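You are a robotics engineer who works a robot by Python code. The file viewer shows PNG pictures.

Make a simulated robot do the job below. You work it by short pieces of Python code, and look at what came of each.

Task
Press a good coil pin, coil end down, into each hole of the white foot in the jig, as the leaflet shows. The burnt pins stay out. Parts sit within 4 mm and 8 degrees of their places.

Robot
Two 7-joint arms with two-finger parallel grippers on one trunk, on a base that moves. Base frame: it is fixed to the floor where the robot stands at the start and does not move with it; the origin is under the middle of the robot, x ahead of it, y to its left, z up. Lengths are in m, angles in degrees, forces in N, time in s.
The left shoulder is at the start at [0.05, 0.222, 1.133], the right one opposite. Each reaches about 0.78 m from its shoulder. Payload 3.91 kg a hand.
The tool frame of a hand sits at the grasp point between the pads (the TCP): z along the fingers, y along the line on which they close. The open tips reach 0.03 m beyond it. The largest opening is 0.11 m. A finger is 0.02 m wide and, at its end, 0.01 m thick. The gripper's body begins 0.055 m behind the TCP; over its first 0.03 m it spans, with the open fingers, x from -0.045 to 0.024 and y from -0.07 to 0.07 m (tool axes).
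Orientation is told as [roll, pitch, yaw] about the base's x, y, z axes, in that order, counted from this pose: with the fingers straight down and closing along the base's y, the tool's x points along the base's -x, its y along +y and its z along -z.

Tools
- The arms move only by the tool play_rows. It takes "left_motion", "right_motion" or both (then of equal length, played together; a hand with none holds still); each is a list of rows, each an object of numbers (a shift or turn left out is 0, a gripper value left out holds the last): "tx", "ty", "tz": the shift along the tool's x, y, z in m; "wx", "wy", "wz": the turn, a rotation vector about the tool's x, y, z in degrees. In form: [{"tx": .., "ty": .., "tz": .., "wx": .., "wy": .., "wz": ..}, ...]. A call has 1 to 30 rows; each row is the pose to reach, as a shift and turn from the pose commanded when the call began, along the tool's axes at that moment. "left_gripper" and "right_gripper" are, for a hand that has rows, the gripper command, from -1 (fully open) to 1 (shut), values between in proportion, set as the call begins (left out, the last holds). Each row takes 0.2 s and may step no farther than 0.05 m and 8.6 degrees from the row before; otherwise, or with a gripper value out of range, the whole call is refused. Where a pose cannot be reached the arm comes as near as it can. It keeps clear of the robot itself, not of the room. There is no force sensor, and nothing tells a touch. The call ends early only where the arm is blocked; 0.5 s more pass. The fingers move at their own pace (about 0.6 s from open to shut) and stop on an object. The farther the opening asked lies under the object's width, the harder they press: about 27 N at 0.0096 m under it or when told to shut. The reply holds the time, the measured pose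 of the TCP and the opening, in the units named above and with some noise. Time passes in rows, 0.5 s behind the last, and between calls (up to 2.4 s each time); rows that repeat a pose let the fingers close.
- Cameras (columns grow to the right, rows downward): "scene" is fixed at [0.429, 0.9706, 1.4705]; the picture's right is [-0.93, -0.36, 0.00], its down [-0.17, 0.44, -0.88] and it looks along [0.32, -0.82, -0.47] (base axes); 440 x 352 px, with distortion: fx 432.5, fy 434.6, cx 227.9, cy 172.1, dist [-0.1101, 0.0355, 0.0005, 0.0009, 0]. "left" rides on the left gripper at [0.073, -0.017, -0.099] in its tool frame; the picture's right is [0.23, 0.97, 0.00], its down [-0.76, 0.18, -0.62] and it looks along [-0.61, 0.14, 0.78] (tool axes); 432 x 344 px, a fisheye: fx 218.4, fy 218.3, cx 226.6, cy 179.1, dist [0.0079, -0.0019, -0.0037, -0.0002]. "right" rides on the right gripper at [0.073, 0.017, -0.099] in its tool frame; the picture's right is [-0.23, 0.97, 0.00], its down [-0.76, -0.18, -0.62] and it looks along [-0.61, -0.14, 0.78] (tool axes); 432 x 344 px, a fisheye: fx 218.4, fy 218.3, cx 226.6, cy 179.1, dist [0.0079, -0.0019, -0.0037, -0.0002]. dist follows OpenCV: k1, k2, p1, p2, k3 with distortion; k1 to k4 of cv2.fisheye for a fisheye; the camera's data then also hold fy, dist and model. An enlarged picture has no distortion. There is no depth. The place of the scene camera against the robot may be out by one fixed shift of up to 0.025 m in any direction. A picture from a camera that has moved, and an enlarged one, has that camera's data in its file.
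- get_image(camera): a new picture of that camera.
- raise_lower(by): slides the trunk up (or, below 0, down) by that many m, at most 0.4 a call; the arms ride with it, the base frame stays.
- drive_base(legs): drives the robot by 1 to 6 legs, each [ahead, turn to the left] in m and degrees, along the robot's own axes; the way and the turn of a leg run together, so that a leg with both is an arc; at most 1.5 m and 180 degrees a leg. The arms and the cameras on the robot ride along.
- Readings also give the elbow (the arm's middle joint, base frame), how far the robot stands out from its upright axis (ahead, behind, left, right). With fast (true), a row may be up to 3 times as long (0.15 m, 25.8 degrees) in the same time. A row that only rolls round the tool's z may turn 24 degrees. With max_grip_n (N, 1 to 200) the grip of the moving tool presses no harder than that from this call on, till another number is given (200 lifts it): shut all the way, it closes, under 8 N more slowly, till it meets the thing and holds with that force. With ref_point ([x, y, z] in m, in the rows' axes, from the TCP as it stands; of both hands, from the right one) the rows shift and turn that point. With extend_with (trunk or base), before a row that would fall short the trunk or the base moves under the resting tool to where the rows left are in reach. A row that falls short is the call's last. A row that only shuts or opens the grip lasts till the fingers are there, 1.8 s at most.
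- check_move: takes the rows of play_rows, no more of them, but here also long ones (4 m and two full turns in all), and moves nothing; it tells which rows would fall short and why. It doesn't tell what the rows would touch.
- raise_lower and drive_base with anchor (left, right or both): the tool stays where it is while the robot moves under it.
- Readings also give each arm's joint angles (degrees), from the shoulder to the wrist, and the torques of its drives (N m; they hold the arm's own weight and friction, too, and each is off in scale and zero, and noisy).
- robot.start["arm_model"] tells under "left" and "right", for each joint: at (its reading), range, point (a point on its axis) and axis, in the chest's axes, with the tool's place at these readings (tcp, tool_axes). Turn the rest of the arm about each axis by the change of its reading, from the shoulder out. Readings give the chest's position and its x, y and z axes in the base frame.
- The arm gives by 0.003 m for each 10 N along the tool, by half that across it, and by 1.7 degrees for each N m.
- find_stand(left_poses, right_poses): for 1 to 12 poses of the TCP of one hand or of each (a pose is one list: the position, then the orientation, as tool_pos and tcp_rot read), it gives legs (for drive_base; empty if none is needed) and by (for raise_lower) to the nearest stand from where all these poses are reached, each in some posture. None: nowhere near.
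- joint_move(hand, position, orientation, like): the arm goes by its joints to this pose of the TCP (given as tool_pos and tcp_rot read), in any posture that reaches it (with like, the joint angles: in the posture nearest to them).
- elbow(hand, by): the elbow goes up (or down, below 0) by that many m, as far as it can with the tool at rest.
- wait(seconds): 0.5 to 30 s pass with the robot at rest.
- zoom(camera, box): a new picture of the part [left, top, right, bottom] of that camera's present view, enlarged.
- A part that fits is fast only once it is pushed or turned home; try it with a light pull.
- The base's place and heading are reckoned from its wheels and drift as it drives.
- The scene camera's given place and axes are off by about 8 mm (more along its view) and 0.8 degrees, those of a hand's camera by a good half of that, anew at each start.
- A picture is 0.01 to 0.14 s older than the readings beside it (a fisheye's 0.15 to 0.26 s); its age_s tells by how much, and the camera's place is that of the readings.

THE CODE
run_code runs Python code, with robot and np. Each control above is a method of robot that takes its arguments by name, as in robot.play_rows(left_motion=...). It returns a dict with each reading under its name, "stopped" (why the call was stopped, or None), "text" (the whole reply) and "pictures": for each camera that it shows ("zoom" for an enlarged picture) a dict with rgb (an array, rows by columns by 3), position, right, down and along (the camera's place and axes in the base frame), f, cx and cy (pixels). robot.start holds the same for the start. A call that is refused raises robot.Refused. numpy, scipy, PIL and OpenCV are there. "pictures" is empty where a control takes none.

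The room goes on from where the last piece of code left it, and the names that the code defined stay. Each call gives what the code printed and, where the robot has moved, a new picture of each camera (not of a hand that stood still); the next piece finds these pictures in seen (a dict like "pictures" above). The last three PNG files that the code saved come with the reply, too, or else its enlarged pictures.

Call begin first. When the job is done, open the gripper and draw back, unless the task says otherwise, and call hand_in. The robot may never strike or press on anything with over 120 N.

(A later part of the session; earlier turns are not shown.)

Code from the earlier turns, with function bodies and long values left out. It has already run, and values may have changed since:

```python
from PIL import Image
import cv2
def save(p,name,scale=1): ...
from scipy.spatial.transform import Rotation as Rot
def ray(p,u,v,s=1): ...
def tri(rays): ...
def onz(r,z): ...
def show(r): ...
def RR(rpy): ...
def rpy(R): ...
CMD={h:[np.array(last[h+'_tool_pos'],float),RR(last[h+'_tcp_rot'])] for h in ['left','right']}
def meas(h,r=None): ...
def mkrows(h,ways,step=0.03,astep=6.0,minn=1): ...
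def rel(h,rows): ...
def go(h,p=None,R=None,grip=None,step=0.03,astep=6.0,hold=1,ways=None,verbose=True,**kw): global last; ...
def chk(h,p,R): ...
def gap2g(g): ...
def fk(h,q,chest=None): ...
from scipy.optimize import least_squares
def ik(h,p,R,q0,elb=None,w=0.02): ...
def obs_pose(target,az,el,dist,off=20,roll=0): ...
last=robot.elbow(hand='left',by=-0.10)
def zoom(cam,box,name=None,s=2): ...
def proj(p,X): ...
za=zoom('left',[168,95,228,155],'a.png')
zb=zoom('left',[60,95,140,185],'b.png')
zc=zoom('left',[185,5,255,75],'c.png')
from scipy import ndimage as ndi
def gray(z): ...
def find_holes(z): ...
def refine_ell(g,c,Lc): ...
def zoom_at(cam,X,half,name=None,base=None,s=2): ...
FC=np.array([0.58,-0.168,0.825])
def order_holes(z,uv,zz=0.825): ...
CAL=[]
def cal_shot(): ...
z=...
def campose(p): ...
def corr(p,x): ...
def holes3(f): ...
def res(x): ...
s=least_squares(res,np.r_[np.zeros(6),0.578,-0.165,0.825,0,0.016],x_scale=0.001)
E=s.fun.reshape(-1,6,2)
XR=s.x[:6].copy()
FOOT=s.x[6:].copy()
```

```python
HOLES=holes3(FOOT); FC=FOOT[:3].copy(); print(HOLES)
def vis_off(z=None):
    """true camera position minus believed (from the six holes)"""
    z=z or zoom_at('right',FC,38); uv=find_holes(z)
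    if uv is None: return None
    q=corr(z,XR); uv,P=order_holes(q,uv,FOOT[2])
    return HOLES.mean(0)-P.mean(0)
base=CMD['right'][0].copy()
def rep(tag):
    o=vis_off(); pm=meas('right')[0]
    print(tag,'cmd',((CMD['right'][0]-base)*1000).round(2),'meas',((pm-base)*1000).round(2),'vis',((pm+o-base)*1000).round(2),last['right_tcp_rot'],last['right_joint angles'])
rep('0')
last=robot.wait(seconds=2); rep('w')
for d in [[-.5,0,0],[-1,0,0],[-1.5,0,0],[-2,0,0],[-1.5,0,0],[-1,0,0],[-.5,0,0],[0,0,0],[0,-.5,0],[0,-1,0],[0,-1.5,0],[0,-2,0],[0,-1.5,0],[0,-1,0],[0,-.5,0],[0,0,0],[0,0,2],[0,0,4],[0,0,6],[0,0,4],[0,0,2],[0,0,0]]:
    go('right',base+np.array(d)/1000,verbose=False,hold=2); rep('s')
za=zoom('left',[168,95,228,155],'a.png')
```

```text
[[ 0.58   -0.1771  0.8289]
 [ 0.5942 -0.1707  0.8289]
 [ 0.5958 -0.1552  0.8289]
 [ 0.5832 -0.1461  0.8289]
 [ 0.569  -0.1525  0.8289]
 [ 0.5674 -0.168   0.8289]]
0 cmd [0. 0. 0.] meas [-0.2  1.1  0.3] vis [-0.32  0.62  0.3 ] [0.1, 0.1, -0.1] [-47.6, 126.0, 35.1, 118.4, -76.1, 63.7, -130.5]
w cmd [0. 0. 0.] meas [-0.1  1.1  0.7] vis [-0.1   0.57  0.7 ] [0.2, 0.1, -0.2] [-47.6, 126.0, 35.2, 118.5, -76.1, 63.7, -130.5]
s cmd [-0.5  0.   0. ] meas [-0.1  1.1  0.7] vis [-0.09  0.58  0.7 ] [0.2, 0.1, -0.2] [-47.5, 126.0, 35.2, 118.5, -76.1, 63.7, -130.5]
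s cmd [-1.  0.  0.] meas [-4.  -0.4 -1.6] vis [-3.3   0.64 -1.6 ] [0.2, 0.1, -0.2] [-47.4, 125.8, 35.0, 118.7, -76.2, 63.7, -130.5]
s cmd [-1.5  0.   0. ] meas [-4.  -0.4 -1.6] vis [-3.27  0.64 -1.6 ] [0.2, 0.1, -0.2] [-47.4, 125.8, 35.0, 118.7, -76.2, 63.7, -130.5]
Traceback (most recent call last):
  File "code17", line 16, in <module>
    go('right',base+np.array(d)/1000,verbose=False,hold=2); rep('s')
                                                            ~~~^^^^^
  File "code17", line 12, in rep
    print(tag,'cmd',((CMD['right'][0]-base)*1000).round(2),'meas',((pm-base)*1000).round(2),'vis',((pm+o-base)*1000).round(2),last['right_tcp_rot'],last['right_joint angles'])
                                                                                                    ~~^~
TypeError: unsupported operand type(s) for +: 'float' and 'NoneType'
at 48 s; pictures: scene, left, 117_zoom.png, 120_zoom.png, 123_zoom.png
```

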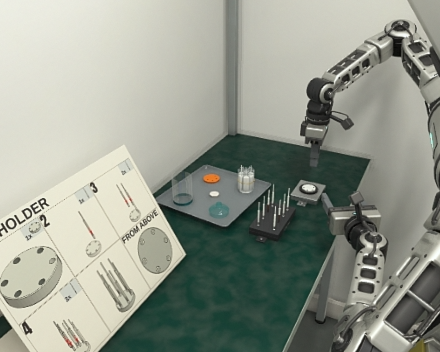

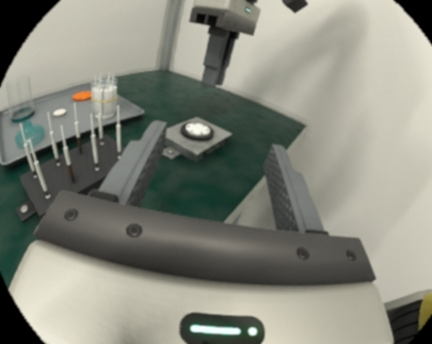

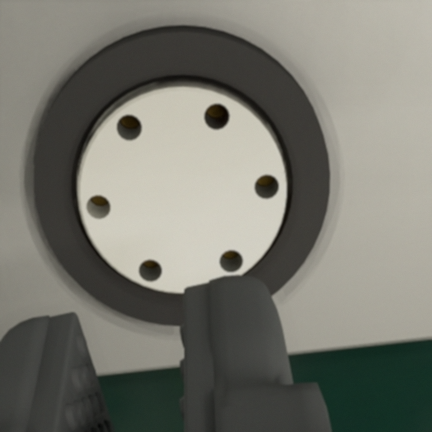

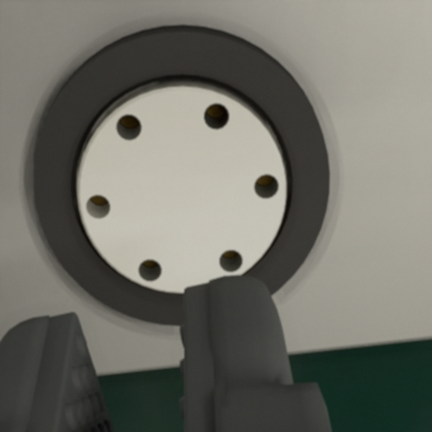

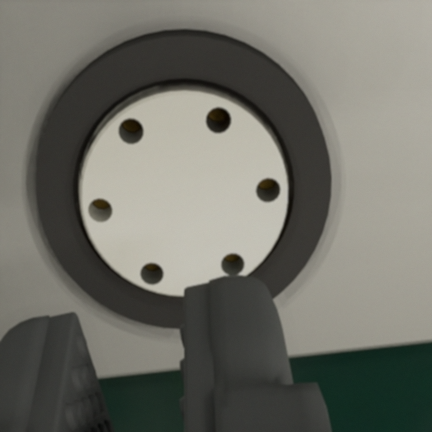

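```python
HR=0.00225
def ell_of(q,X,r):
    u=proj(q,X); return u,np.column_stack([proj(q,X+[r,0,0])-u,proj(q,X+[0,r,0])-u])
def match_holes(q,use=range(6),search=60):
    """holes near their predicted places; returns dict idx->uv"""
    g=ndi.gaussian_filter(np.asarray(q['rgb']).astype(float).min(2),0.7)
    U=proj(q,HOLES); Hh,Ww=g.shape
    _,Lc=ell_of(q,FC,HR); n=int(np.abs(Lc).sum(1).max()*1.6)+2
    yy,xx=np.mgrid[-n:n+1,-n:n+1]; rr=np.linalg.norm(np.linalg.solve(Lc,np.stack([xx.ravel(),yy.ravel()])),axis=0).reshape(xx.shape)
    ki=(rr<0.9).astype(float); ko=((rr>1.1)&(rr<1.38)).astype(float)
    mo=cv2.filter2D(g,-1,ko/ko.sum()); so=np.sqrt(np.clip(cv2.filter2D(g*g,-1,ko/ko.sum())-mo**2,0,None))
    S=mo-cv2.filter2D(g,-1,ki/ki.sum())-1.5*so
    Sp=np.pad(np.clip(S,0,80),500); T=np.zeros((2*search+1,2*search+1))
    for k in use:
        x,y=np.round(U[k]).astype(int)+500; T+=Sp[y-search:y+search+1,x-search:x+search+1]
    dy,dx=np.array(np.unravel_index(ndi.gaussian_filter(T,1.5).argmax(),T.shape))-search
    out={}
    for k in use:
        x,y=np.round(U[k]+[dx,dy]).astype(int)
        if not(n<x<Ww-n and n<y<Hh-n): continue
        w=S[y-6:y+7,x-6:x+7]; j,i=np.unravel_index(w.argmax(),w.shape)
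        if w.max()<25: continue
        out[k]=refine_ell(g,np.array([x+i-6.,y+j-6.]),ell_of(q,HOLES[k],HR)[1])
    return out
def shift(q,d):
    q=dict(q); q['position']=np.array(q['position'])+d; return q
def fit_shift(q,m,mode='3d'):
    ks=list(m); uv=np.array([m[k] for k in ks])
    if mode=='3d': f=lambda d:(proj(shift(q,d),HOLES[ks]).reshape(-1,2)-uv).ravel(); s=least_squares(f,np.zeros(3),x_scale=1e-3); return s.x,np.sqrt(np.mean(s.fun**2))
def vis3():
    q=corr(zoom_at('right',FC,38),XR); m=match_holes(q); d,e=fit_shift(q,m); return d,e,len(m)
def rep(tag):
    o,e,n=vis3(); pm=meas('right')[0]
    print(tag,'cmd',((CMD['right'][0]-base)*1000).round(2),'meas',((pm-base)*1000).round(2),'vis',((pm+o-base)*1000).round(2),n,round(e,2),last['right_tcp_rot'],last['right_joint angles'],last['chest position'])
base=np.array([0.572,-0.165,0.93]); go('right',base,hold=2)
rep('0')
for d in [[-.5,0,0],[-1,0,0],[-1.5,0,0],[-2,0,0],[-1.5,0,0],[-1,0,0],[-.5,0,0],[0,0,0],[0,-.5,0],[0,-1,0],[0,-1.5,0],[0,-2,0],[0,-1.5,0],[0,-1,0],[0,-.5,0],[0,0,0],[0,0,2],[0,0,4],[0,0,6],[0,0,4],[0,0,2],[0,0,0]]:
    go('right',base+np.array(d)/1000,verbose=False,hold=2); rep('s')
za=zoom('left',[168,95,228,155],'a.png')
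```

```text
right pos [ 0.5708 -0.1652  0.9302] err mm [-1.2 -0.2  0.2] rot [0.2, 0.0, -0.1] gap 0.0121 elbow [0.3873, -0.3536, 1.2429] t 48.9
0 cmd [0. 0. 0.] meas [-1.2 -0.2  0.2] vis [-0.68  0.93 -0.88] 5 0.17 [0.2, 0.0, -0.1] [-46.8, 125.2, 34.6, 119.8, -76.7, 63.8, -129.9] [0.1979, 0.1066, 1.1304]
s cmd [-0.5  0.   0. ] meas [-1.  -0.3  0.2] vis [-0.41  0.54 -0.69] 5 0.15 [0.2, 0.1, -0.2] [-46.8, 125.2, 34.6, 119.7, -76.7, 63.8, -129.9] [0.1978, 0.1066, 1.1304]
s cmd [-1.  0.  0.] meas [-1.5 -0.3  0.5] vis [-1.29  1.26  0.59] 5 0.09 [0.2, 0.1, -0.2] [-46.7, 125.2, 34.6, 120.1, -76.8, 63.8, -129.6] [0.1978, 0.1066, 1.1304]
s cmd [-1.5  0.   0. ] meas [-1.4 -0.3  0.5] vis [-1.24  1.21  0.6 ] 5 0.1 [0.2, 0.1, -0.2] [-46.7, 125.2, 34.6, 120.0, -76.8, 63.8, -129.7] [0.1978, 0.1066, 1.1304]
s cmd [-2.  0.  0.] meas [-3.2  1.   0.2] vis [-3.4   2.23  0.53] 5 0.1 [0.2, 0.0, -0.2] [-46.6, 125.0, 34.5, 120.3, -76.9, 63.8, -129.6] [0.1979, 0.1066, 1.1304]
s cmd [-1.5  0.   0. ] meas [-1.8  1.5 -1.1] vis [-1.53  2.01 -1.14] 5 0.14 [0.2, 0.1, -0.2] [-46.7, 125.2, 34.6, 120.0, -76.8, 63.8, -129.7] [0.1978, 0.1066, 1.1304]
s cmd [-1.  0.  0.] meas [-1.8  1.5 -1.2] vis [-1.54  1.92 -1.17] 5 0.14 [0.2, 0.1, -0.2] [-46.7, 125.2, 34.6, 120.1, -76.8, 63.8, -129.7] [0.1978, 0.1066, 1.1304]
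s cmd [-0.5  0.   0. ] meas [-1.8  1.5 -1.1] vis [-1.53  1.91 -1.16] 5 0.14 [0.2, 0.1, -0.2] [-46.7, 125.2, 34.6, 120.1, -76.8, 63.8, -129.7] [0.1978, 0.1066, 1.1304]
s cmd [0. 0. 0.] meas [-1.6 -0.6  0. ] vis [-2.15 -0.02 -0.68] 5 0.18 [0.2, 0.1, -0.2] [-46.8, 125.2, 34.6, 119.7, -76.6, 63.8, -129.9] [0.1978, 0.1066, 1.1304]
s cmd [ 0.  -0.5  0. ] meas [-1.6 -0.6  0. ] vis [-2.17 -0.05 -0.49] 5 0.17 [0.2, 0.1, -0.2] [-46.8, 125.3, 34.6, 119.7, -76.7, 63.8, -129.9] [0.1978, 0.1066, 1.1304]
s cmd [ 0. -1.  0.] meas [-1.6 -0.6  0.1] vis [-2.22 -0.09 -0.58] 5 0.17 [0.2, 0.1, -0.2] [-46.8, 125.3, 34.6, 119.7, -76.7, 63.8, -129.9] [0.1978, 0.1066, 1.1304]
s cmd [ 0.  -1.5  0. ] meas [-0.9 -0.3  0. ] vis [-0.03  1.51 -0.58] 5 0.08 [0.2, 0.1, -0.2] [-46.8, 125.1, 34.5, 119.6, -76.6, 63.8, -130.1] [0.1978, 0.1066, 1.1304]
s cmd [ 0. -2.  0.] meas [-0.1 -1.9  0.9] vis [-1.14 -0.27  0.61] 5 0.1 [0.2, 0.0, -0.1] [-46.6, 124.8, 34.4, 119.7, -76.8, 63.9, -130.3] [0.1979, 0.1066, 1.1304]
s cmd [ 0.  -1.5  0. ] meas [-1.6 -0.2 -0.1] vis [-0.37  0.04  0.43] 5 0.09 [0.2, 0.0, -0.2] [-46.6, 125.0, 34.4, 119.8, -76.7, 63.9, -130.1] [0.1978, 0.1066, 1.1304]
s cmd [ 0. -1.  0.] meas [-1.1 -0.8 -1. ] vis [-0.38 -0.48 -1.18] 5 0.11 [0.2, 0.0, -0.2] [-46.7, 125.1, 34.4, 119.7, -76.8, 63.8, -130.1] [0.1978, 0.1066, 1.1304]
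s cmd [ 0.  -0.5  0. ] meas [-1.7  0.4 -1.3] vis [-1.77  0.92  0.37] 5 0.08 [0.2, 0.0, -0.2] [-46.7, 125.2, 34.5, 119.9, -76.8, 63.7, -129.9] [0.1978, 0.1066, 1.1304]
s cmd [0. 0. 0.] meas [-1.7  0.3 -1.4] vis [-1.72  0.9   0.02] 5 0.09 [0.2, 0.1, -0.2] [-46.8, 125.2, 34.5, 119.9, -76.8, 63.7, -129.9] [0.1978, 0.1066, 1.1304]
s cmd [0. 0. 2.] meas [-1.4 -0.4  0.7] vis [-0.96 -0.3   1.32] 5 0.08 [0.2, 0.0, -0.1] [-46.4, 125.1, 34.5, 119.9, -76.5, 64.0, -130.0] [0.1979, 0.1066, 1.1304]
s cmd [0. 0. 4.] meas [-1.1  0.2  3.5] vis [-1.33  0.14  3.69] 5 0.1 [0.2, 0.1, -0.1] [-46.1, 125.1, 34.6, 119.9, -76.3, 64.3, -130.1] [0.1979, 0.1066, 1.1304]
s cmd [0. 0. 6.] meas [-0.2  1.3  5.6] vis [-1.02  1.63  6.59] 5 0.15 [0.2, 0.0, -0.2] [-46.0, 125.2, 34.8, 119.7, -75.9, 64.5, -130.2] [0.1978, 0.1066, 1.1304]
s cmd [0. 0. 4.] meas [-1.   0.5  3.7] vis [-1.47  1.61  4.01] 5 0.1 [0.2, 0.1, -0.2] [-46.3, 125.3, 34.7, 119.7, -76.1, 64.2, -130.1] [0.1978, 0.1066, 1.1304]
s cmd [0. 0. 2.] meas [-0.3  1.5  2.5] vis [-1.09  2.72  2.89] 5 0.09 [0.2, 0.1, -0.2] [-46.5, 125.3, 34.6, 119.7, -76.3, 64.0, -130.1] [0.1978, 0.1066, 1.1304]
s cmd [0. 0. 0.] meas [ 0.5  0.  -1.5] vis [ 0.83  1.9  -1.41] 5 0.1 [0.2, 0.1, -0.2] [-46.8, 125.4, 34.5, 119.7, -76.5, 63.7, -129.9] [0.1978, 0.1066, 1.1304]
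at 64 s; pictures: scene, right, a.png
```

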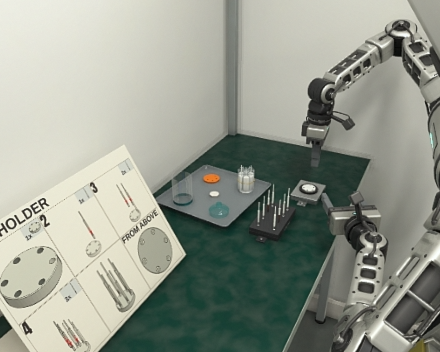

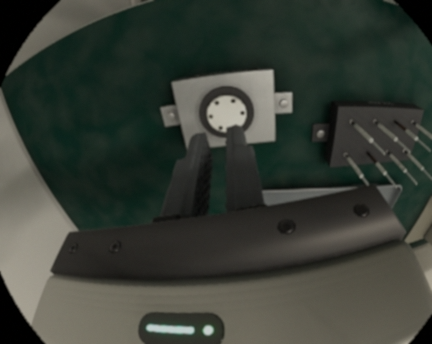

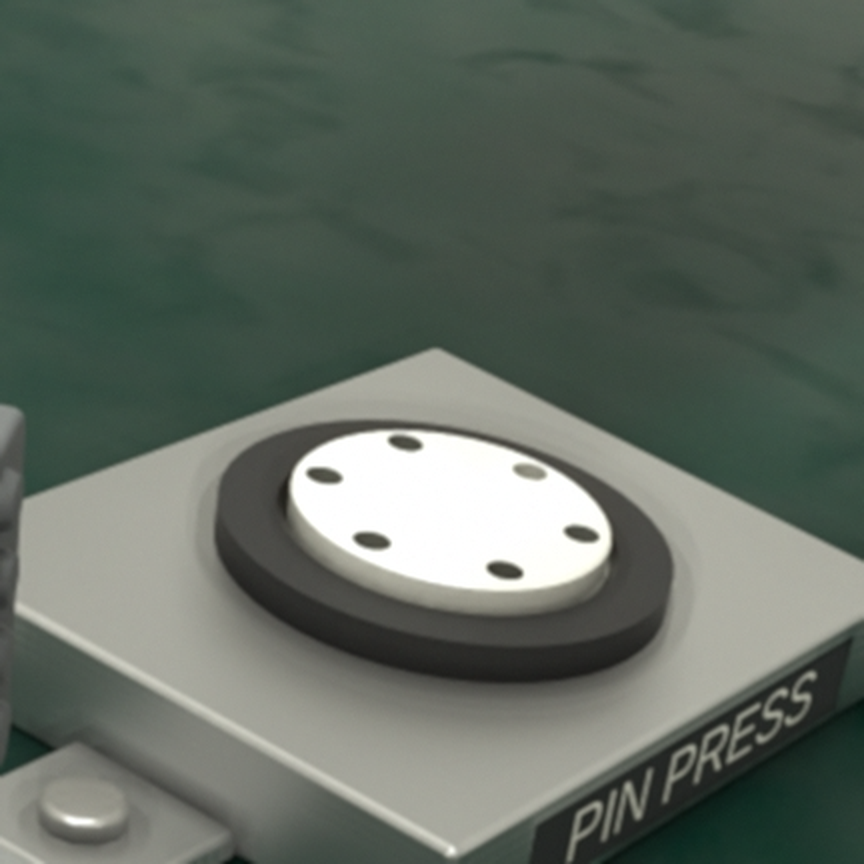

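```python
REFQ=None
def raw3():
    """shift of the hand as seen by its camera, with the camera's pose frozen (no readings used)"""
    global REFQ
    z=zoom('right',[184,72,260,148]); q=corr(z,XR)
    m=match_holes(q)
    if REFQ is None: REFQ=q
    q2=dict(q); 
    for k in ['position','right','down','along']: q2[k]=REFQ[k]
    ks=list(m); P=np.array([onz(ray(q2,*m[k]),FOOT[2]) for k in ks])
    return (HOLES[ks]-P).mean(0)[:2]*1000
def rep(tag):
    o=raw3(); pm=meas('right')[0]
    print(tag,'cmd',((CMD['right'][0]-base)*1000).round(2),'meas',((pm-base)*1000).round(2),'raw',o.round(2),last['right_joint angles'],last['time_s'])
for i in range(4):
    go('right',base,verbose=False,hold=2); rep('hold')
for i in range(6):
    go('right',base+[0,0,0.008],verbose=False,hold=1)
    go('right',base,verbose=False,hold=2,step=0.002); rep('down')
for i in range(4):
    last=robot.wait(seconds=1); rep('wait')
for i in range(6):
    go('right',ways=[(base+[0,0,0.008],CMD['right'][1]),(base,CMD['right'][1])],verbose=False,hold=8,step=0.001); rep('slow')
za=zoom('left',[168,95,228,155],'a.png')
```

```text
hold cmd [0. 0. 0.] meas [ 0.5  0.  -1.4] raw [0.31 1.87] [-46.7, 125.4, 34.5, 119.7, -76.5, 63.7, -130.0] 65.0
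hold cmd [0. 0. 0.] meas [ 0.5  0.  -1.4] raw [0.32 1.87] [-46.7, 125.4, 34.5, 119.7, -76.5, 63.7, -130.0] 65.7
hold cmd [0. 0. 0.] meas [ 0.5  0.  -1.4] raw [0.3  1.87] [-46.7, 125.4, 34.5, 119.7, -76.5, 63.7, -130.0] 66.4
hold cmd [0. 0. 0.] meas [ 0.5  0.  -1.4] raw [0.29 1.87] [-46.7, 125.4, 34.5, 119.7, -76.5, 63.7, -130.0] 67.1
down cmd [0. 0. 0.] meas [ 1.   1.3 -1.3] raw [0.22 2.2 ] [-47.9, 124.8, 35.7, 119.7, -77.3, 64.3, -129.6] 68.9
down cmd [0. 0. 0.] meas [0.8 1.3 0.2] raw [0.16 2.14] [-47.6, 124.8, 35.6, 119.7, -77.2, 64.3, -129.6] 70.8
down cmd [0. 0. 0.] meas [ 0.2  1.3 -0.5] raw [-0.6  2.2] [-47.6, 124.9, 35.4, 119.8, -77.3, 64.1, -129.5] 72.8
down cmd [0. 0. 0.] meas [-1.9  2.4  0.1] raw [-0.45  2.29] [-47.4, 125.0, 35.3, 119.8, -77.1, 64.1, -129.6] 74.7
down cmd [0. 0. 0.] meas [-0.2  1.3 -1.7] raw [-0.38  2.44] [-47.4, 125.1, 35.2, 119.8, -77.1, 63.9, -129.6] 76.5
down cmd [0. 0. 0.] meas [-0.5  1.  -0.5] raw [-0.49  2.18] [-47.4, 125.2, 35.0, 119.8, -77.0, 63.9, -129.6] 78.5
wait cmd [0. 0. 0.] meas [-0.4  1.1 -0.2] raw [-0.2   2.39] [-47.3, 125.1, 35.0, 119.8, -77.0, 63.9, -129.6] 79.5
wait cmd [0. 0. 0.] meas [-0.4  1.1 -0.3] raw [-0.25  2.39] [-47.3, 125.1, 35.0, 119.8, -77.0, 63.9, -129.6] 80.5
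wait cmd [0. 0. 0.] meas [-0.4  1.1 -0.3] raw [-0.23  2.4 ] [-47.3, 125.2, 35.0, 119.8, -77.0, 63.9, -129.6] 81.5
wait cmd [0. 0. 0.] meas [-0.4  1.1 -0.3] raw [-0.23  2.4 ] [-47.3, 125.1, 35.0, 119.8, -77.0, 63.9, -129.6] 82.5
slow cmd [0. 0. 0.] meas [-0.2  1.3  0. ] raw [-0.02  2.62] [-47.2, 125.3, 35.0, 119.7, -76.9, 63.8, -129.7] 87.4
slow cmd [0. 0. 0.] meas [-0.9 -0.2 -0.7] raw [-0.58  1.61] [-47.1, 125.1, 34.7, 119.8, -77.0, 63.7, -129.8] 92.3
slow cmd [0. 0. 0.] meas [-1.   0.3  0.5] raw [-0.3   1.91] [-46.9, 125.2, 34.6, 119.8, -76.8, 63.7, -129.8] 97.2
slow cmd [0. 0. 0.] meas [-0.8  0.5  0.1] raw [-0.22  2.1 ] [-46.9, 125.4, 34.5, 119.8, -76.8, 63.6, -129.8] 102.1
slow cmd [0. 0. 0.] meas [-0.7  0.7  0.3] raw [-0.05  2.25] [-48.1, 124.7, 35.8, 119.7, -77.5, 64.3, -129.5] 107.0
slow cmd [0. 0. 0.] meas [ 0.5  0.1 -0.8] raw [0.33 1.52] [-47.9, 124.7, 35.6, 119.6, -77.4, 64.2, -129.7] 111.9
at 112 s; pictures: scene, a.png
```

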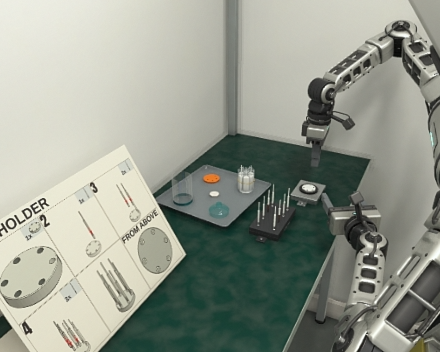

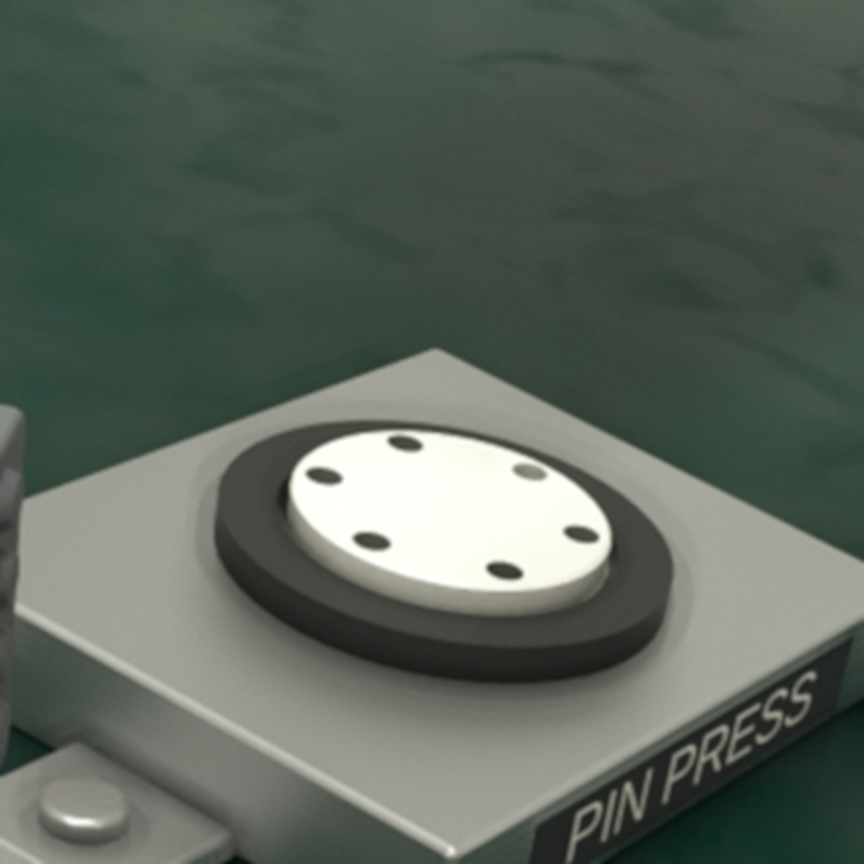

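```python
zl=zoom('left',[168,95,228,155]); uvl=find_holes(zl); print(uvl)
zs=zoom('scene',[273,160,346,218]); uvs=find_holes(zs); print(uvs)
uvl,Pl=order_holes(zl,uvl,FOOT[2]); print(Pl-HOLES)
if uvs is not None:
    uvs,Ps=order_holes(zs,uvs,FOOT[2]); print(Ps-HOLES)
    print(fit_shift(zs,dict(enumerate(uvs))))
print(fit_shift(zl,dict(enumerate(uvl))))
go('right',ways=[(np.array([0.575,-0.165,0.98]),RR([0,0,0])),(np.array([0.60,-0.02,0.98]),RR([0,0,0]))],hold=2)
RK=[]
z=zoom_at('right',[0.64,0.015,0.86],75,'a.png'); RK.append(z)
zl2=zoom('left',[15,95,135,215],'b.png')
zs2=zoom('scene',[240,180,313,238],'c.png')
```

```text
[[202.1724 221.4019]
 [264.2458 235.6997]
 [161.5947 237.5805]
 [290.2513 266.7545]
 [185.423  270.1574]
 [251.8702 285.0135]]
[[222.8503 151.4456]
 [191.9653 152.3342]
 [244.7195 164.2967]
 [182.2914 166.2334]
 [235.7705 178.5397]
 [204.1052 179.5169]]
[[0.004  0.0029 0.    ]
 [0.0041 0.0028 0.    ]
 [0.0042 0.003  0.    ]
 [0.0041 0.0034 0.    ]
 [0.0039 0.0035 0.    ]
 [0.0039 0.0032 0.    ]]
[[0.0247 0.0101 0.    ]
 [0.0247 0.0102 0.    ]
 [0.0246 0.0102 0.    ]
 [0.0244 0.0101 0.    ]
 [0.0242 0.0099 0.    ]
 [0.0245 0.0098 0.    ]]
(array([-0.0229, -0.0203, -0.0058]), np.float64(0.22618216430568436))
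(array([-0.0027, -0.0057, -0.0014]), np.float64(0.33555568568011557))
right pos [ 0.5981 -0.0188  0.9806] err mm [-1.9  1.2  0.6] rot [0.1, 0.1, -0.2] gap 0.0121 elbow [0.4756, -0.2634, 1.2552] t 114.0
at 114 s; pictures: scene, right, left, a.png, b.png, c.png
```

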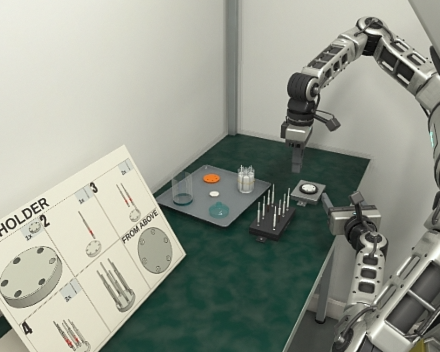

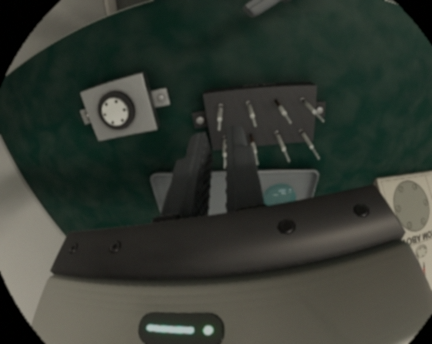

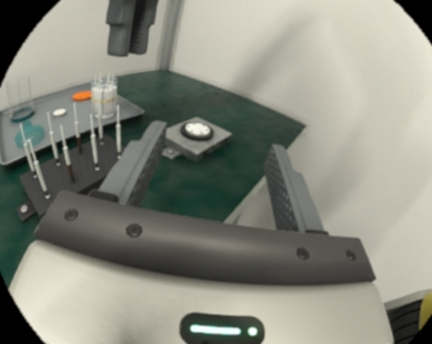

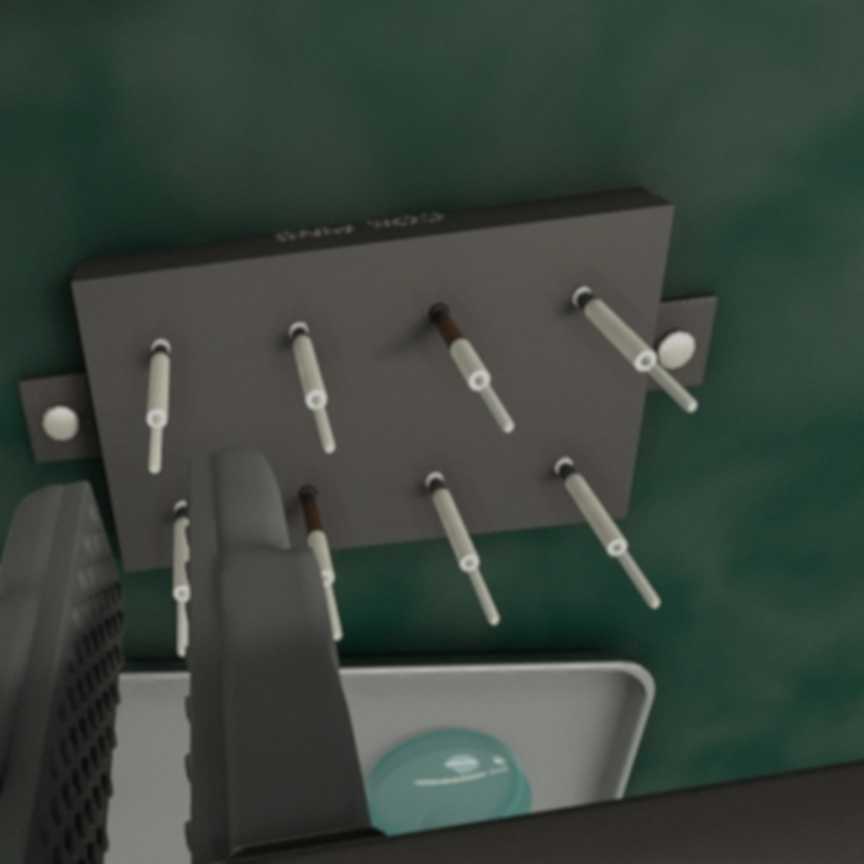

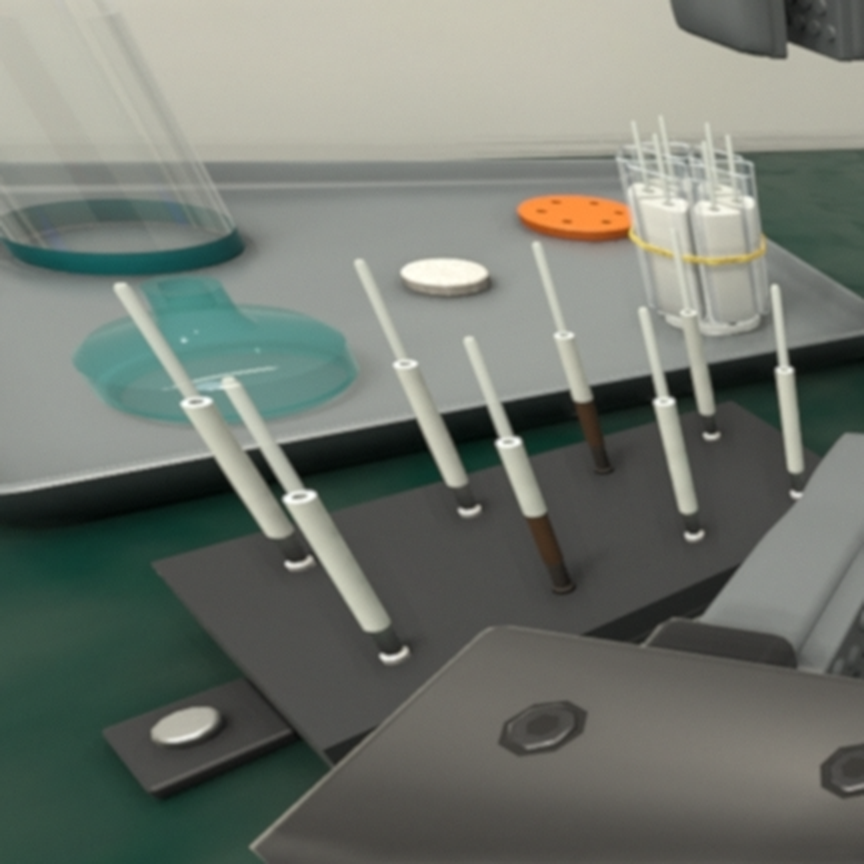

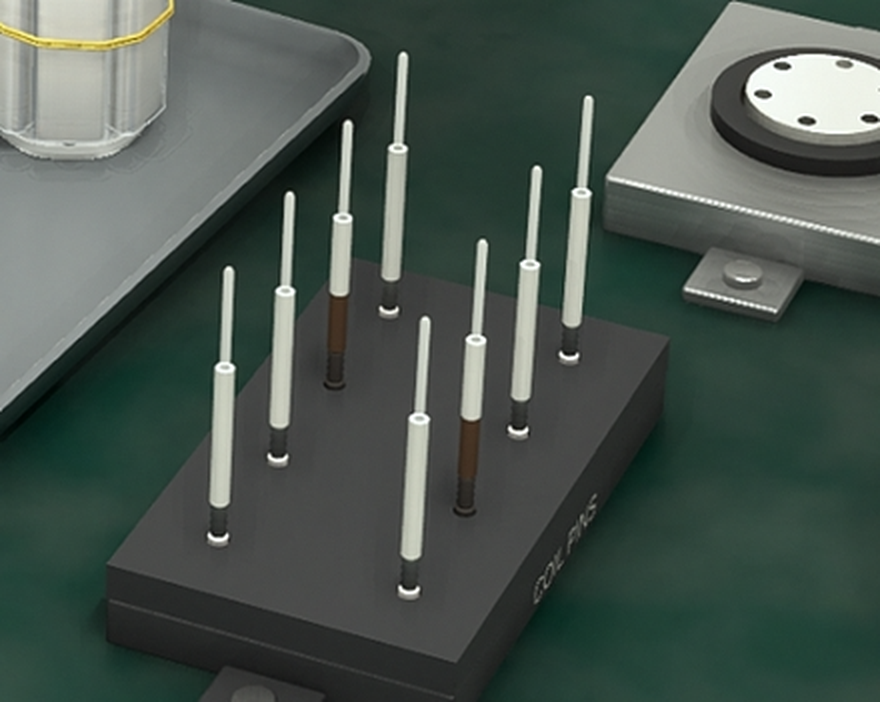

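```python
def h2(u): return (np.array(u,float)+0.5)/2-0.5
OB={'R':(RK[0],[(157,417),(317,400),(479,379),(645,360),(182,593),None,(469,562),(617,546)],[(155,467),(330,447),(508,426),(692,406),(182,651),(337,635),(494,619),(655,602)],[(161,348),(299,331),None,(582,296),None,None,(434,481),(563,467)]),
'L':(zl2,[(786,370),(664,401),(509,441),(300,496),(689,313),(565,335),(405,364),(197,402)],[(776,289),(643,312),(470,342),(230,383),None,(536,247),(360,265),(122,289)],[None,(693,533),None,(393,651),(711,432),None,(469,507),(297,560)]),
'S':(zs2,[(581,192),(530,264),(476,339),(419,418),(398,148),(343,217),(285,290),(225,367)],[(588,100),(537,170),(482,244),(425,321),(403,57),(348,125),(290,196),(229,271)],[(569,355),(518,430),None,(409,590),(389,309),None,(278,457),(218,537)])}
def res2(x):
    xl,xs,xr=x[:6],x[6:12],x[12:18]; zz=x[18:21]; P=x[21:].reshape(8,2); e=[]
    for k,(z,*o) in OB.items():
        q={'R':lambda:corr(corr(z,XR),xr),'L':lambda:corr(z,xl),'S':lambda:corr(z,xs)}[k]()
        for j in range(3):
            for i in range(8):
                if o[j][i] is not None: e.append((proj(q,[*P[i],zz[j]])-h2(o[j][i]))/0.5)
    e.append(((proj(corr(zl,xl),HOLES)-uvl)/0.3).ravel()); e.append(((proj(corr(zs,xs),HOLES)-uvs)/0.3).ravel())
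    e+= [xl[:3]/0.005,xl[3:]/0.01,xs[:3]/0.02,xs[3:]/0.015,xr[:3]/0.0007,xr[3:]/0.002]
    return np.concatenate(e)
P0=np.array([[0.612+0.0035*i+0.044*j,-0.03+0.0335*i-0.005*j] for j in range(2) for i in range(4)])
s=least_squares(res2,np.r_[np.zeros(18),0.875,0.9,0.828,P0.ravel()],x_scale=1e-3)
print(np.sqrt(np.mean(s.fun**2)),np.abs(s.fun).max())
XL,XS=s.x[:6].copy(),s.x[6:12].copy(); ZP=s.x[18:21].copy(); PINS=s.x[21:].reshape(8,2).copy()
print(XL,XS,s.x[12:18]); print(ZP); print(PINS); print(np.diff(PINS,axis=0))
```

```text
0.6381598823192958 2.108516702273596
[ 0.0072 -0.0025  0.0028 -0.0059 -0.0055 -0.0076] [0.013  0.0022 0.0184 0.0029 0.0132 0.0069] [-0.0005 -0.0007 -0.      0.0042  0.0014  0.0024]
[0.8699 0.8935 0.8274]
[[ 0.6132 -0.0262]
 [ 0.6167  0.0073]
 [ 0.6201  0.0405]
 [ 0.6237  0.0739]
 [ 0.6564 -0.0308]
 [ 0.6598  0.0027]
 [ 0.6633  0.036 ]
 [ 0.6667  0.0694]]
[[ 0.0035  0.0335]
 [ 0.0034  0.0333]
 [ 0.0036  0.0333]
 [ 0.0327 -0.1047]
 [ 0.0034  0.0335]
 [ 0.0035  0.0333]
 [ 0.0034  0.0334]]
at 114 s; pictures: none, as the robot has not moved
```

```python
YAW0=-5.9
def cR(z): return corr(z,XR)
def cL(z): return corr(z,XL)
def cS(z): return corr(z,XS)
CC={'right':cR,'left':cL,'scene':cS}
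def look(cam,X,half,name=None,s=2):
    b=CC[cam](robot.get_image(camera=cam)['pictures'][cam])
    return CC[cam](zoom_at(cam,X,half,name,b,s))
def mark(q,pts,name,s=2,lines=()):
    im=cv2.resize(np.asarray(q['rgb']).astype(np.uint8),None,fx=s,fy=s,interpolation=cv2.INTER_CUBIC)
    T=lambda X:tuple(int(round(v)) for v in (proj(q,X)+0.5)*s-0.5)
    for X in pts: cv2.drawMarker(im,T(X),(255,0,0),cv2.MARKER_CROSS,9,1)
    for a,b in lines: cv2.line(im,T(a),T(b),(0,200,255),1,cv2.LINE_AA)
    Image.fromarray(im).save(name)
def finger_lines(gap):
    p,R=meas('right'); L=[]
    for sg in (-1,1):
        c=[p+R@np.array([x,sg*(gap/2+t),0.03]) for x,t in [(-.01,0),(.01,0),(.01,.01),(-.01,.01)]]
        L+=[(c[i],c[(i+1)%4]) for i in range(4)]
    return L
go('right',[*PINS[0],0.932],[0,0,YAW0],hold=2,step=0.015)
pts=[[*PINS[0],zz] for zz in ZP]
for cam,half,nm in [('right',40,'a.png'),('left',40,'b.png'),('scene',37,'c.png')]:
    q=look(cam,[*PINS[0],0.885],half); mark(q,pts,nm,lines=finger_lines(0.012))
```

```text
right pos [ 0.6115 -0.0268  0.9328] err mm [-1.693  -0.6062  0.8   ] rot [0.4, -0.1, -5.9] gap 0.0121 elbow [0.4863, -0.2659, 1.2233] t 115.4
at 115 s; pictures: scene, right, left, a.png, b.png, c.png
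```

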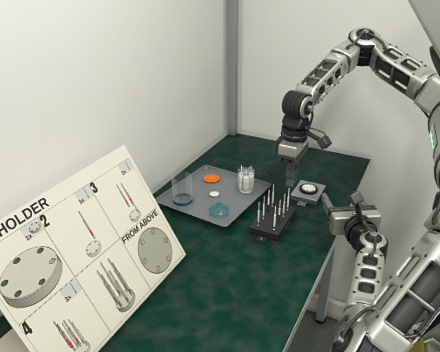

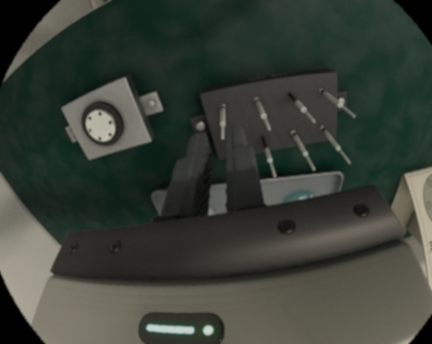

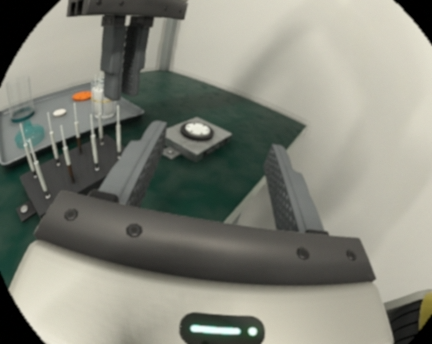

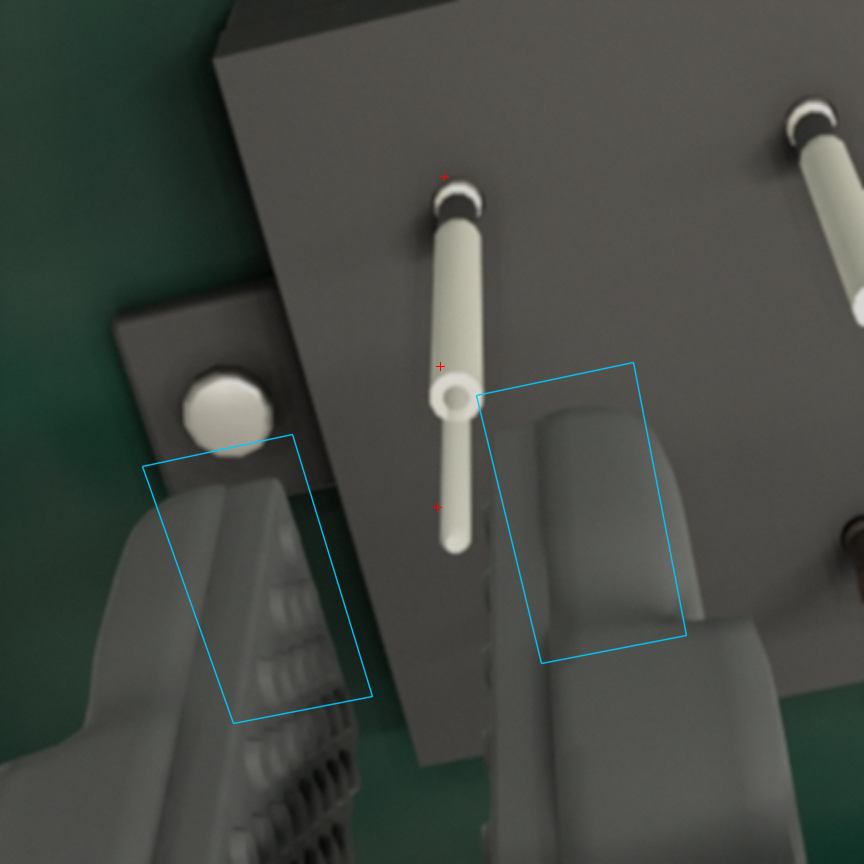

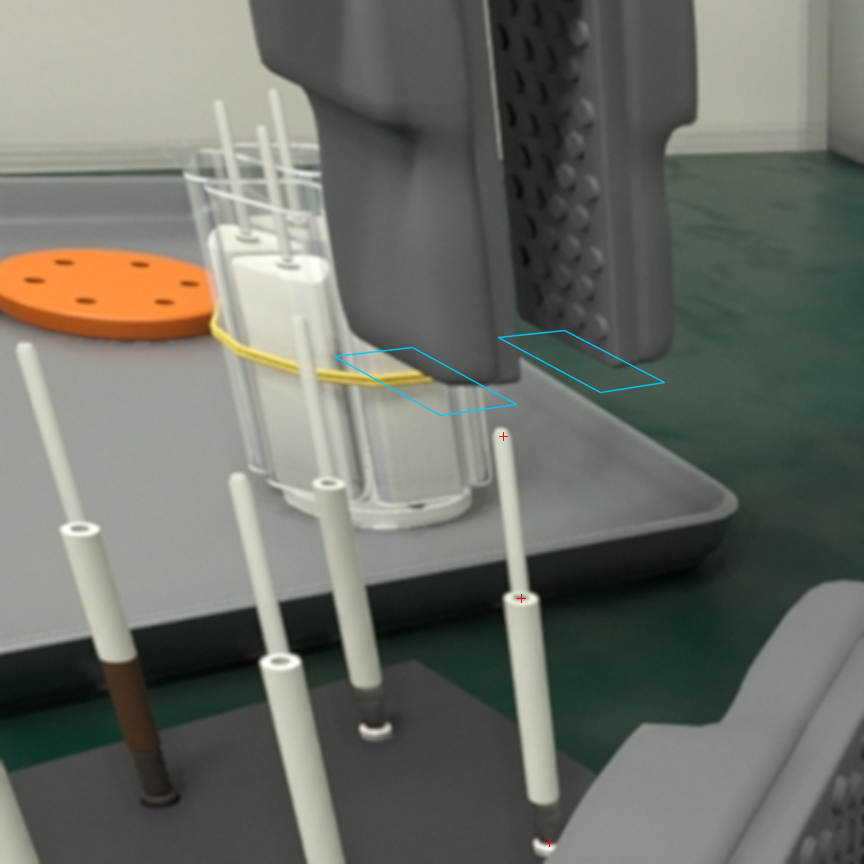

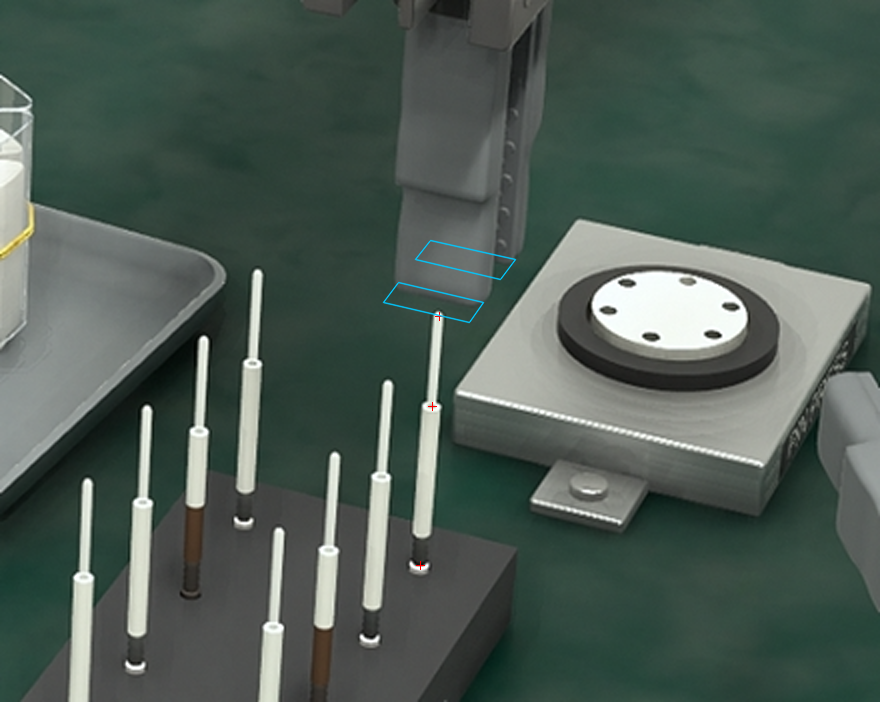

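```python
qr=look('right',[*PINS[0],0.885],40); ql=look('left',[*PINS[0],0.885],40); qs=look('scene',[*PINS[0],0.885],37)
# tool frame as seen by the right camera (from the camera's own pose, so no extra reading noise)
p_,R_=meas('right'); tc,Rc=campose(qr)
CAM_t=R_.T@(tc-p_); CAM_R=R_.T@Rc; print(CAM_t,CAM_R)
def toolpose(q):
    tc,Rc=campose(q); R=Rc@CAM_R.T; return tc-R@CAM_t,R
def intool(q):
    q=dict(q); q['position']=CAM_t; q['right'],q['down'],q['along']=CAM_R.T; return q
qt=intool(qr)
for zt in (0.025,0.0265,0.028):
    print(zt,[onz(ray(qt,*u,2),zt)*1000 for u in [(278,479),(497,430)]])
sh=onz(ray(qr,457,397,2),ZP[0]); tp=onz(ray(qr,456,540,2),ZP[1]); print('pin seen',sh,tp,sh-[*PINS[0],ZP[0]])
d=np.array([*PINS[0],ZP[0]])-sh
print('corners',tri([ray(shift(qr,d),278,479,2),ray(ql,618,366,2)]),tri([ray(shift(qr,d),497,430,2),ray(ql,520,381,2)]), p_+d)
```

```text
[ 0.0668  0.0194 -0.0987] [[-0.2189 -0.7599 -0.6121]
 [ 0.9758 -0.1726 -0.1347]
 [-0.0033 -0.6268  0.7792]]
0.025 [array([ 9.5287, -6.6738, 25.    ]), array([ 9.7235,  7.2724, 25.    ])]
0.0265 [array([ 8.8341, -6.9906, 26.5   ]), array([ 9.0313,  7.1248, 26.5   ])]
0.028 [array([ 8.1395, -7.3075, 28.    ]), array([ 8.339 ,  6.9771, 28.    ])]
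pin seen [ 0.6161 -0.0258  0.8699] [ 0.6161 -0.0258  0.8935] [0.0029 0.0004 0.    ]
corners (array([ 0.5991, -0.033 ,  0.9065]), [9.341732744712514e-06, 9.34173274475352e-06]) (array([ 0.6004, -0.019 ,  0.9064]), [1.621441262104288e-05, 1.621441262119606e-05]) [ 0.6086 -0.0272  0.9328]
at 115 s; pictures: 261_zoom.png, 263_zoom.png, 265_zoom.png
```

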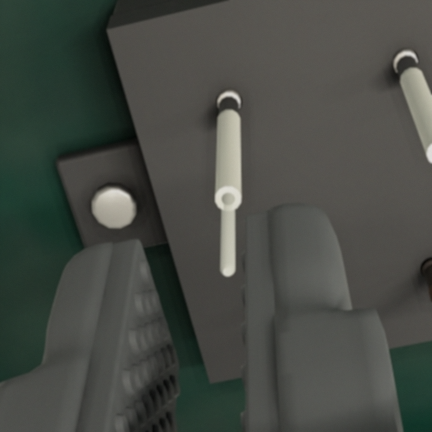

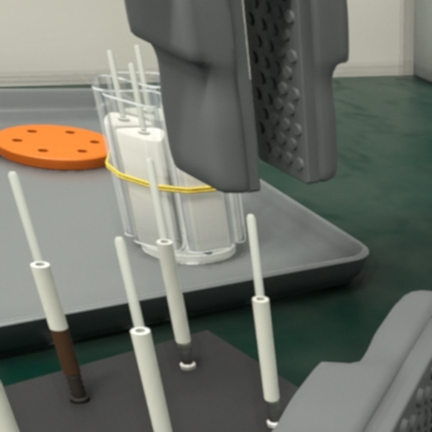

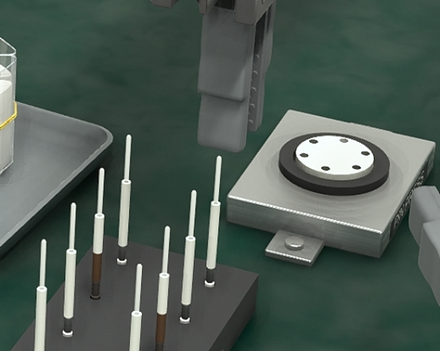

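```python
TIPZ=0.0264
def circ(c,ax,r,n=24):
    ax=np.array(ax,float)/np.linalg.norm(ax); a=np.cross(ax,[1,0,0.]); a/=np.linalg.norm(a); b=np.cross(ax,a)
    t=np.linspace(0,2*np.pi,n,endpoint=False); return np.array(c)+r*(np.cos(t)[:,None]*a+np.sin(t)[:,None]*b)
def sil(q,segs,ss=4):
    H,W=q['rgb'].shape[:2]; m=np.zeros((H*ss,W*ss),np.uint8)
    for a,b,r in segs:
        a,b=np.array(a,float),np.array(b,float); u=proj(q,np.vstack([circ(a,b-a,r),circ(b,b-a,r)]))
        cv2.fillConvexPoly(m,cv2.convexHull(np.round(((u+0.5)*ss-0.5)*16).astype(np.int32)),255,shift=4)
    return cv2.resize(m,(W,H),interpolation=cv2.INTER_AREA)/255.
def rack_pin_seen(q,xy,stem=False):
    """where the right camera believes the sleeve of a racked pin is (xy)"""
    g=np.asarray(q['rgb']).astype(float).mean(2); b=np.clip((g-115)/40,0,1).astype(np.float32)
    xy=np.array(xy,float)
    for it in range(2):
        segs=[([*xy,0.8355],[*xy,ZP[0]],0.0022),([*xy,ZP[0]],[*xy,0.876],0.00115)]
        m=sil(q,segs); d=ndi.binary_dilation(m>0.5,iterations=5); t=(m-d*(m.sum()/d.sum())).astype(np.float32)
        ys,xs=np.nonzero(d); y0,y1,x0,x1=ys.min(),ys.max()+1,xs.min(),xs.max()+1; S=35
        bp=np.pad(b,S+2); c=cv2.matchTemplate(bp[y0+2:y1+2*S+2,x0+2:x1+2*S+2],t[y0:y1,x0:x1],cv2.TM_CCORR)
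        j,i=np.unravel_index(c.argmax(),c.shape); j=np.clip(j,1,2*S-1); i=np.clip(i,1,2*S-1)
        pk=lambda a,b_,c_:0.5*(a-c_)/(a-2*b_+c_-1e-9)
        du=np.array([i-S+pk(*c[j,i-1:i+2]),j-S+pk(*c[j-1:j+2,i])])
        zm=0.853; xy=onz(ray(q,*(proj(q,[*xy,zm])+du)),zm)[:2]
    return xy
def pin_err(i,name=None):
    q=look('right',[*PINS[i],0.865],40); xy=rack_pin_seen(q,PINS[i]); p,R=toolpose(q)
    zz=0.884; ax=p+R[:,2]*(zz-p[2])/R[2,2] if p[2]<0.905 else p+R[:,2]*0.015
    if name: mark(q,[[*xy,z_] for z_ in ZP],name)
    return xy-ax[:2]
def align_rack(i,tol=0.0006,n=5):
    for k in range(n):
        e=pin_err(i,'a.png'); print('  pin - tool axis, mm',(e*1000).round(2),last['right_tcp_rot'],meas('right')[0])
        if np.abs(e).max()<tol or np.abs(e).max()>0.007: break
        go('right',CMD['right'][0]+[*e,0],verbose=False,hold=2)
    return e
e=align_rack(0,0.0008)
if np.abs(e).max()<0.002:
    go('right',[*CMD['right'][0][:2],0.8995],step=0.006,hold=2)
    e=align_rack(0,0.0005)
ql=look('left',[*PINS[0],0.870],40,'b.png'); qs=look('scene',[*PINS[0],0.87],37,'c.png')
```

```text
pin - tool axis, mm [5.17 0.7 ] [0.4, -0.1, -5.9] [ 0.6115 -0.0268  0.9328]
  pin - tool axis, mm [5.27 0.71] [0.4, -0.1, -5.9] [ 0.6114 -0.0268  0.9329]
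  pin - tool axis, mm [0.61 1.77] [0.4, -0.1, -5.9] [ 0.6146 -0.0279  0.9331]
  pin - tool axis, mm [0.55 1.91] [0.4, -0.1, -5.9] [ 0.6145 -0.028   0.9331]
  pin - tool axis, mm [1.44 0.56] [0.4, -0.2, -5.9] [ 0.615  -0.0272  0.9337]
right pos [ 0.6171 -0.027   0.9329] err mm [-9.1299 -6.4528 33.4   ] rot [0.4, -0.1, -5.9] gap 0.0121 elbow [0.4874, -0.2623, 1.2267] t 118.6
  pin - tool axis, mm [-0.39  0.43] [0.4, -0.1, -5.9] [ 0.6171 -0.027   0.9329]
at 119 s; pictures: scene, right, a.png, b.png, c.png
```

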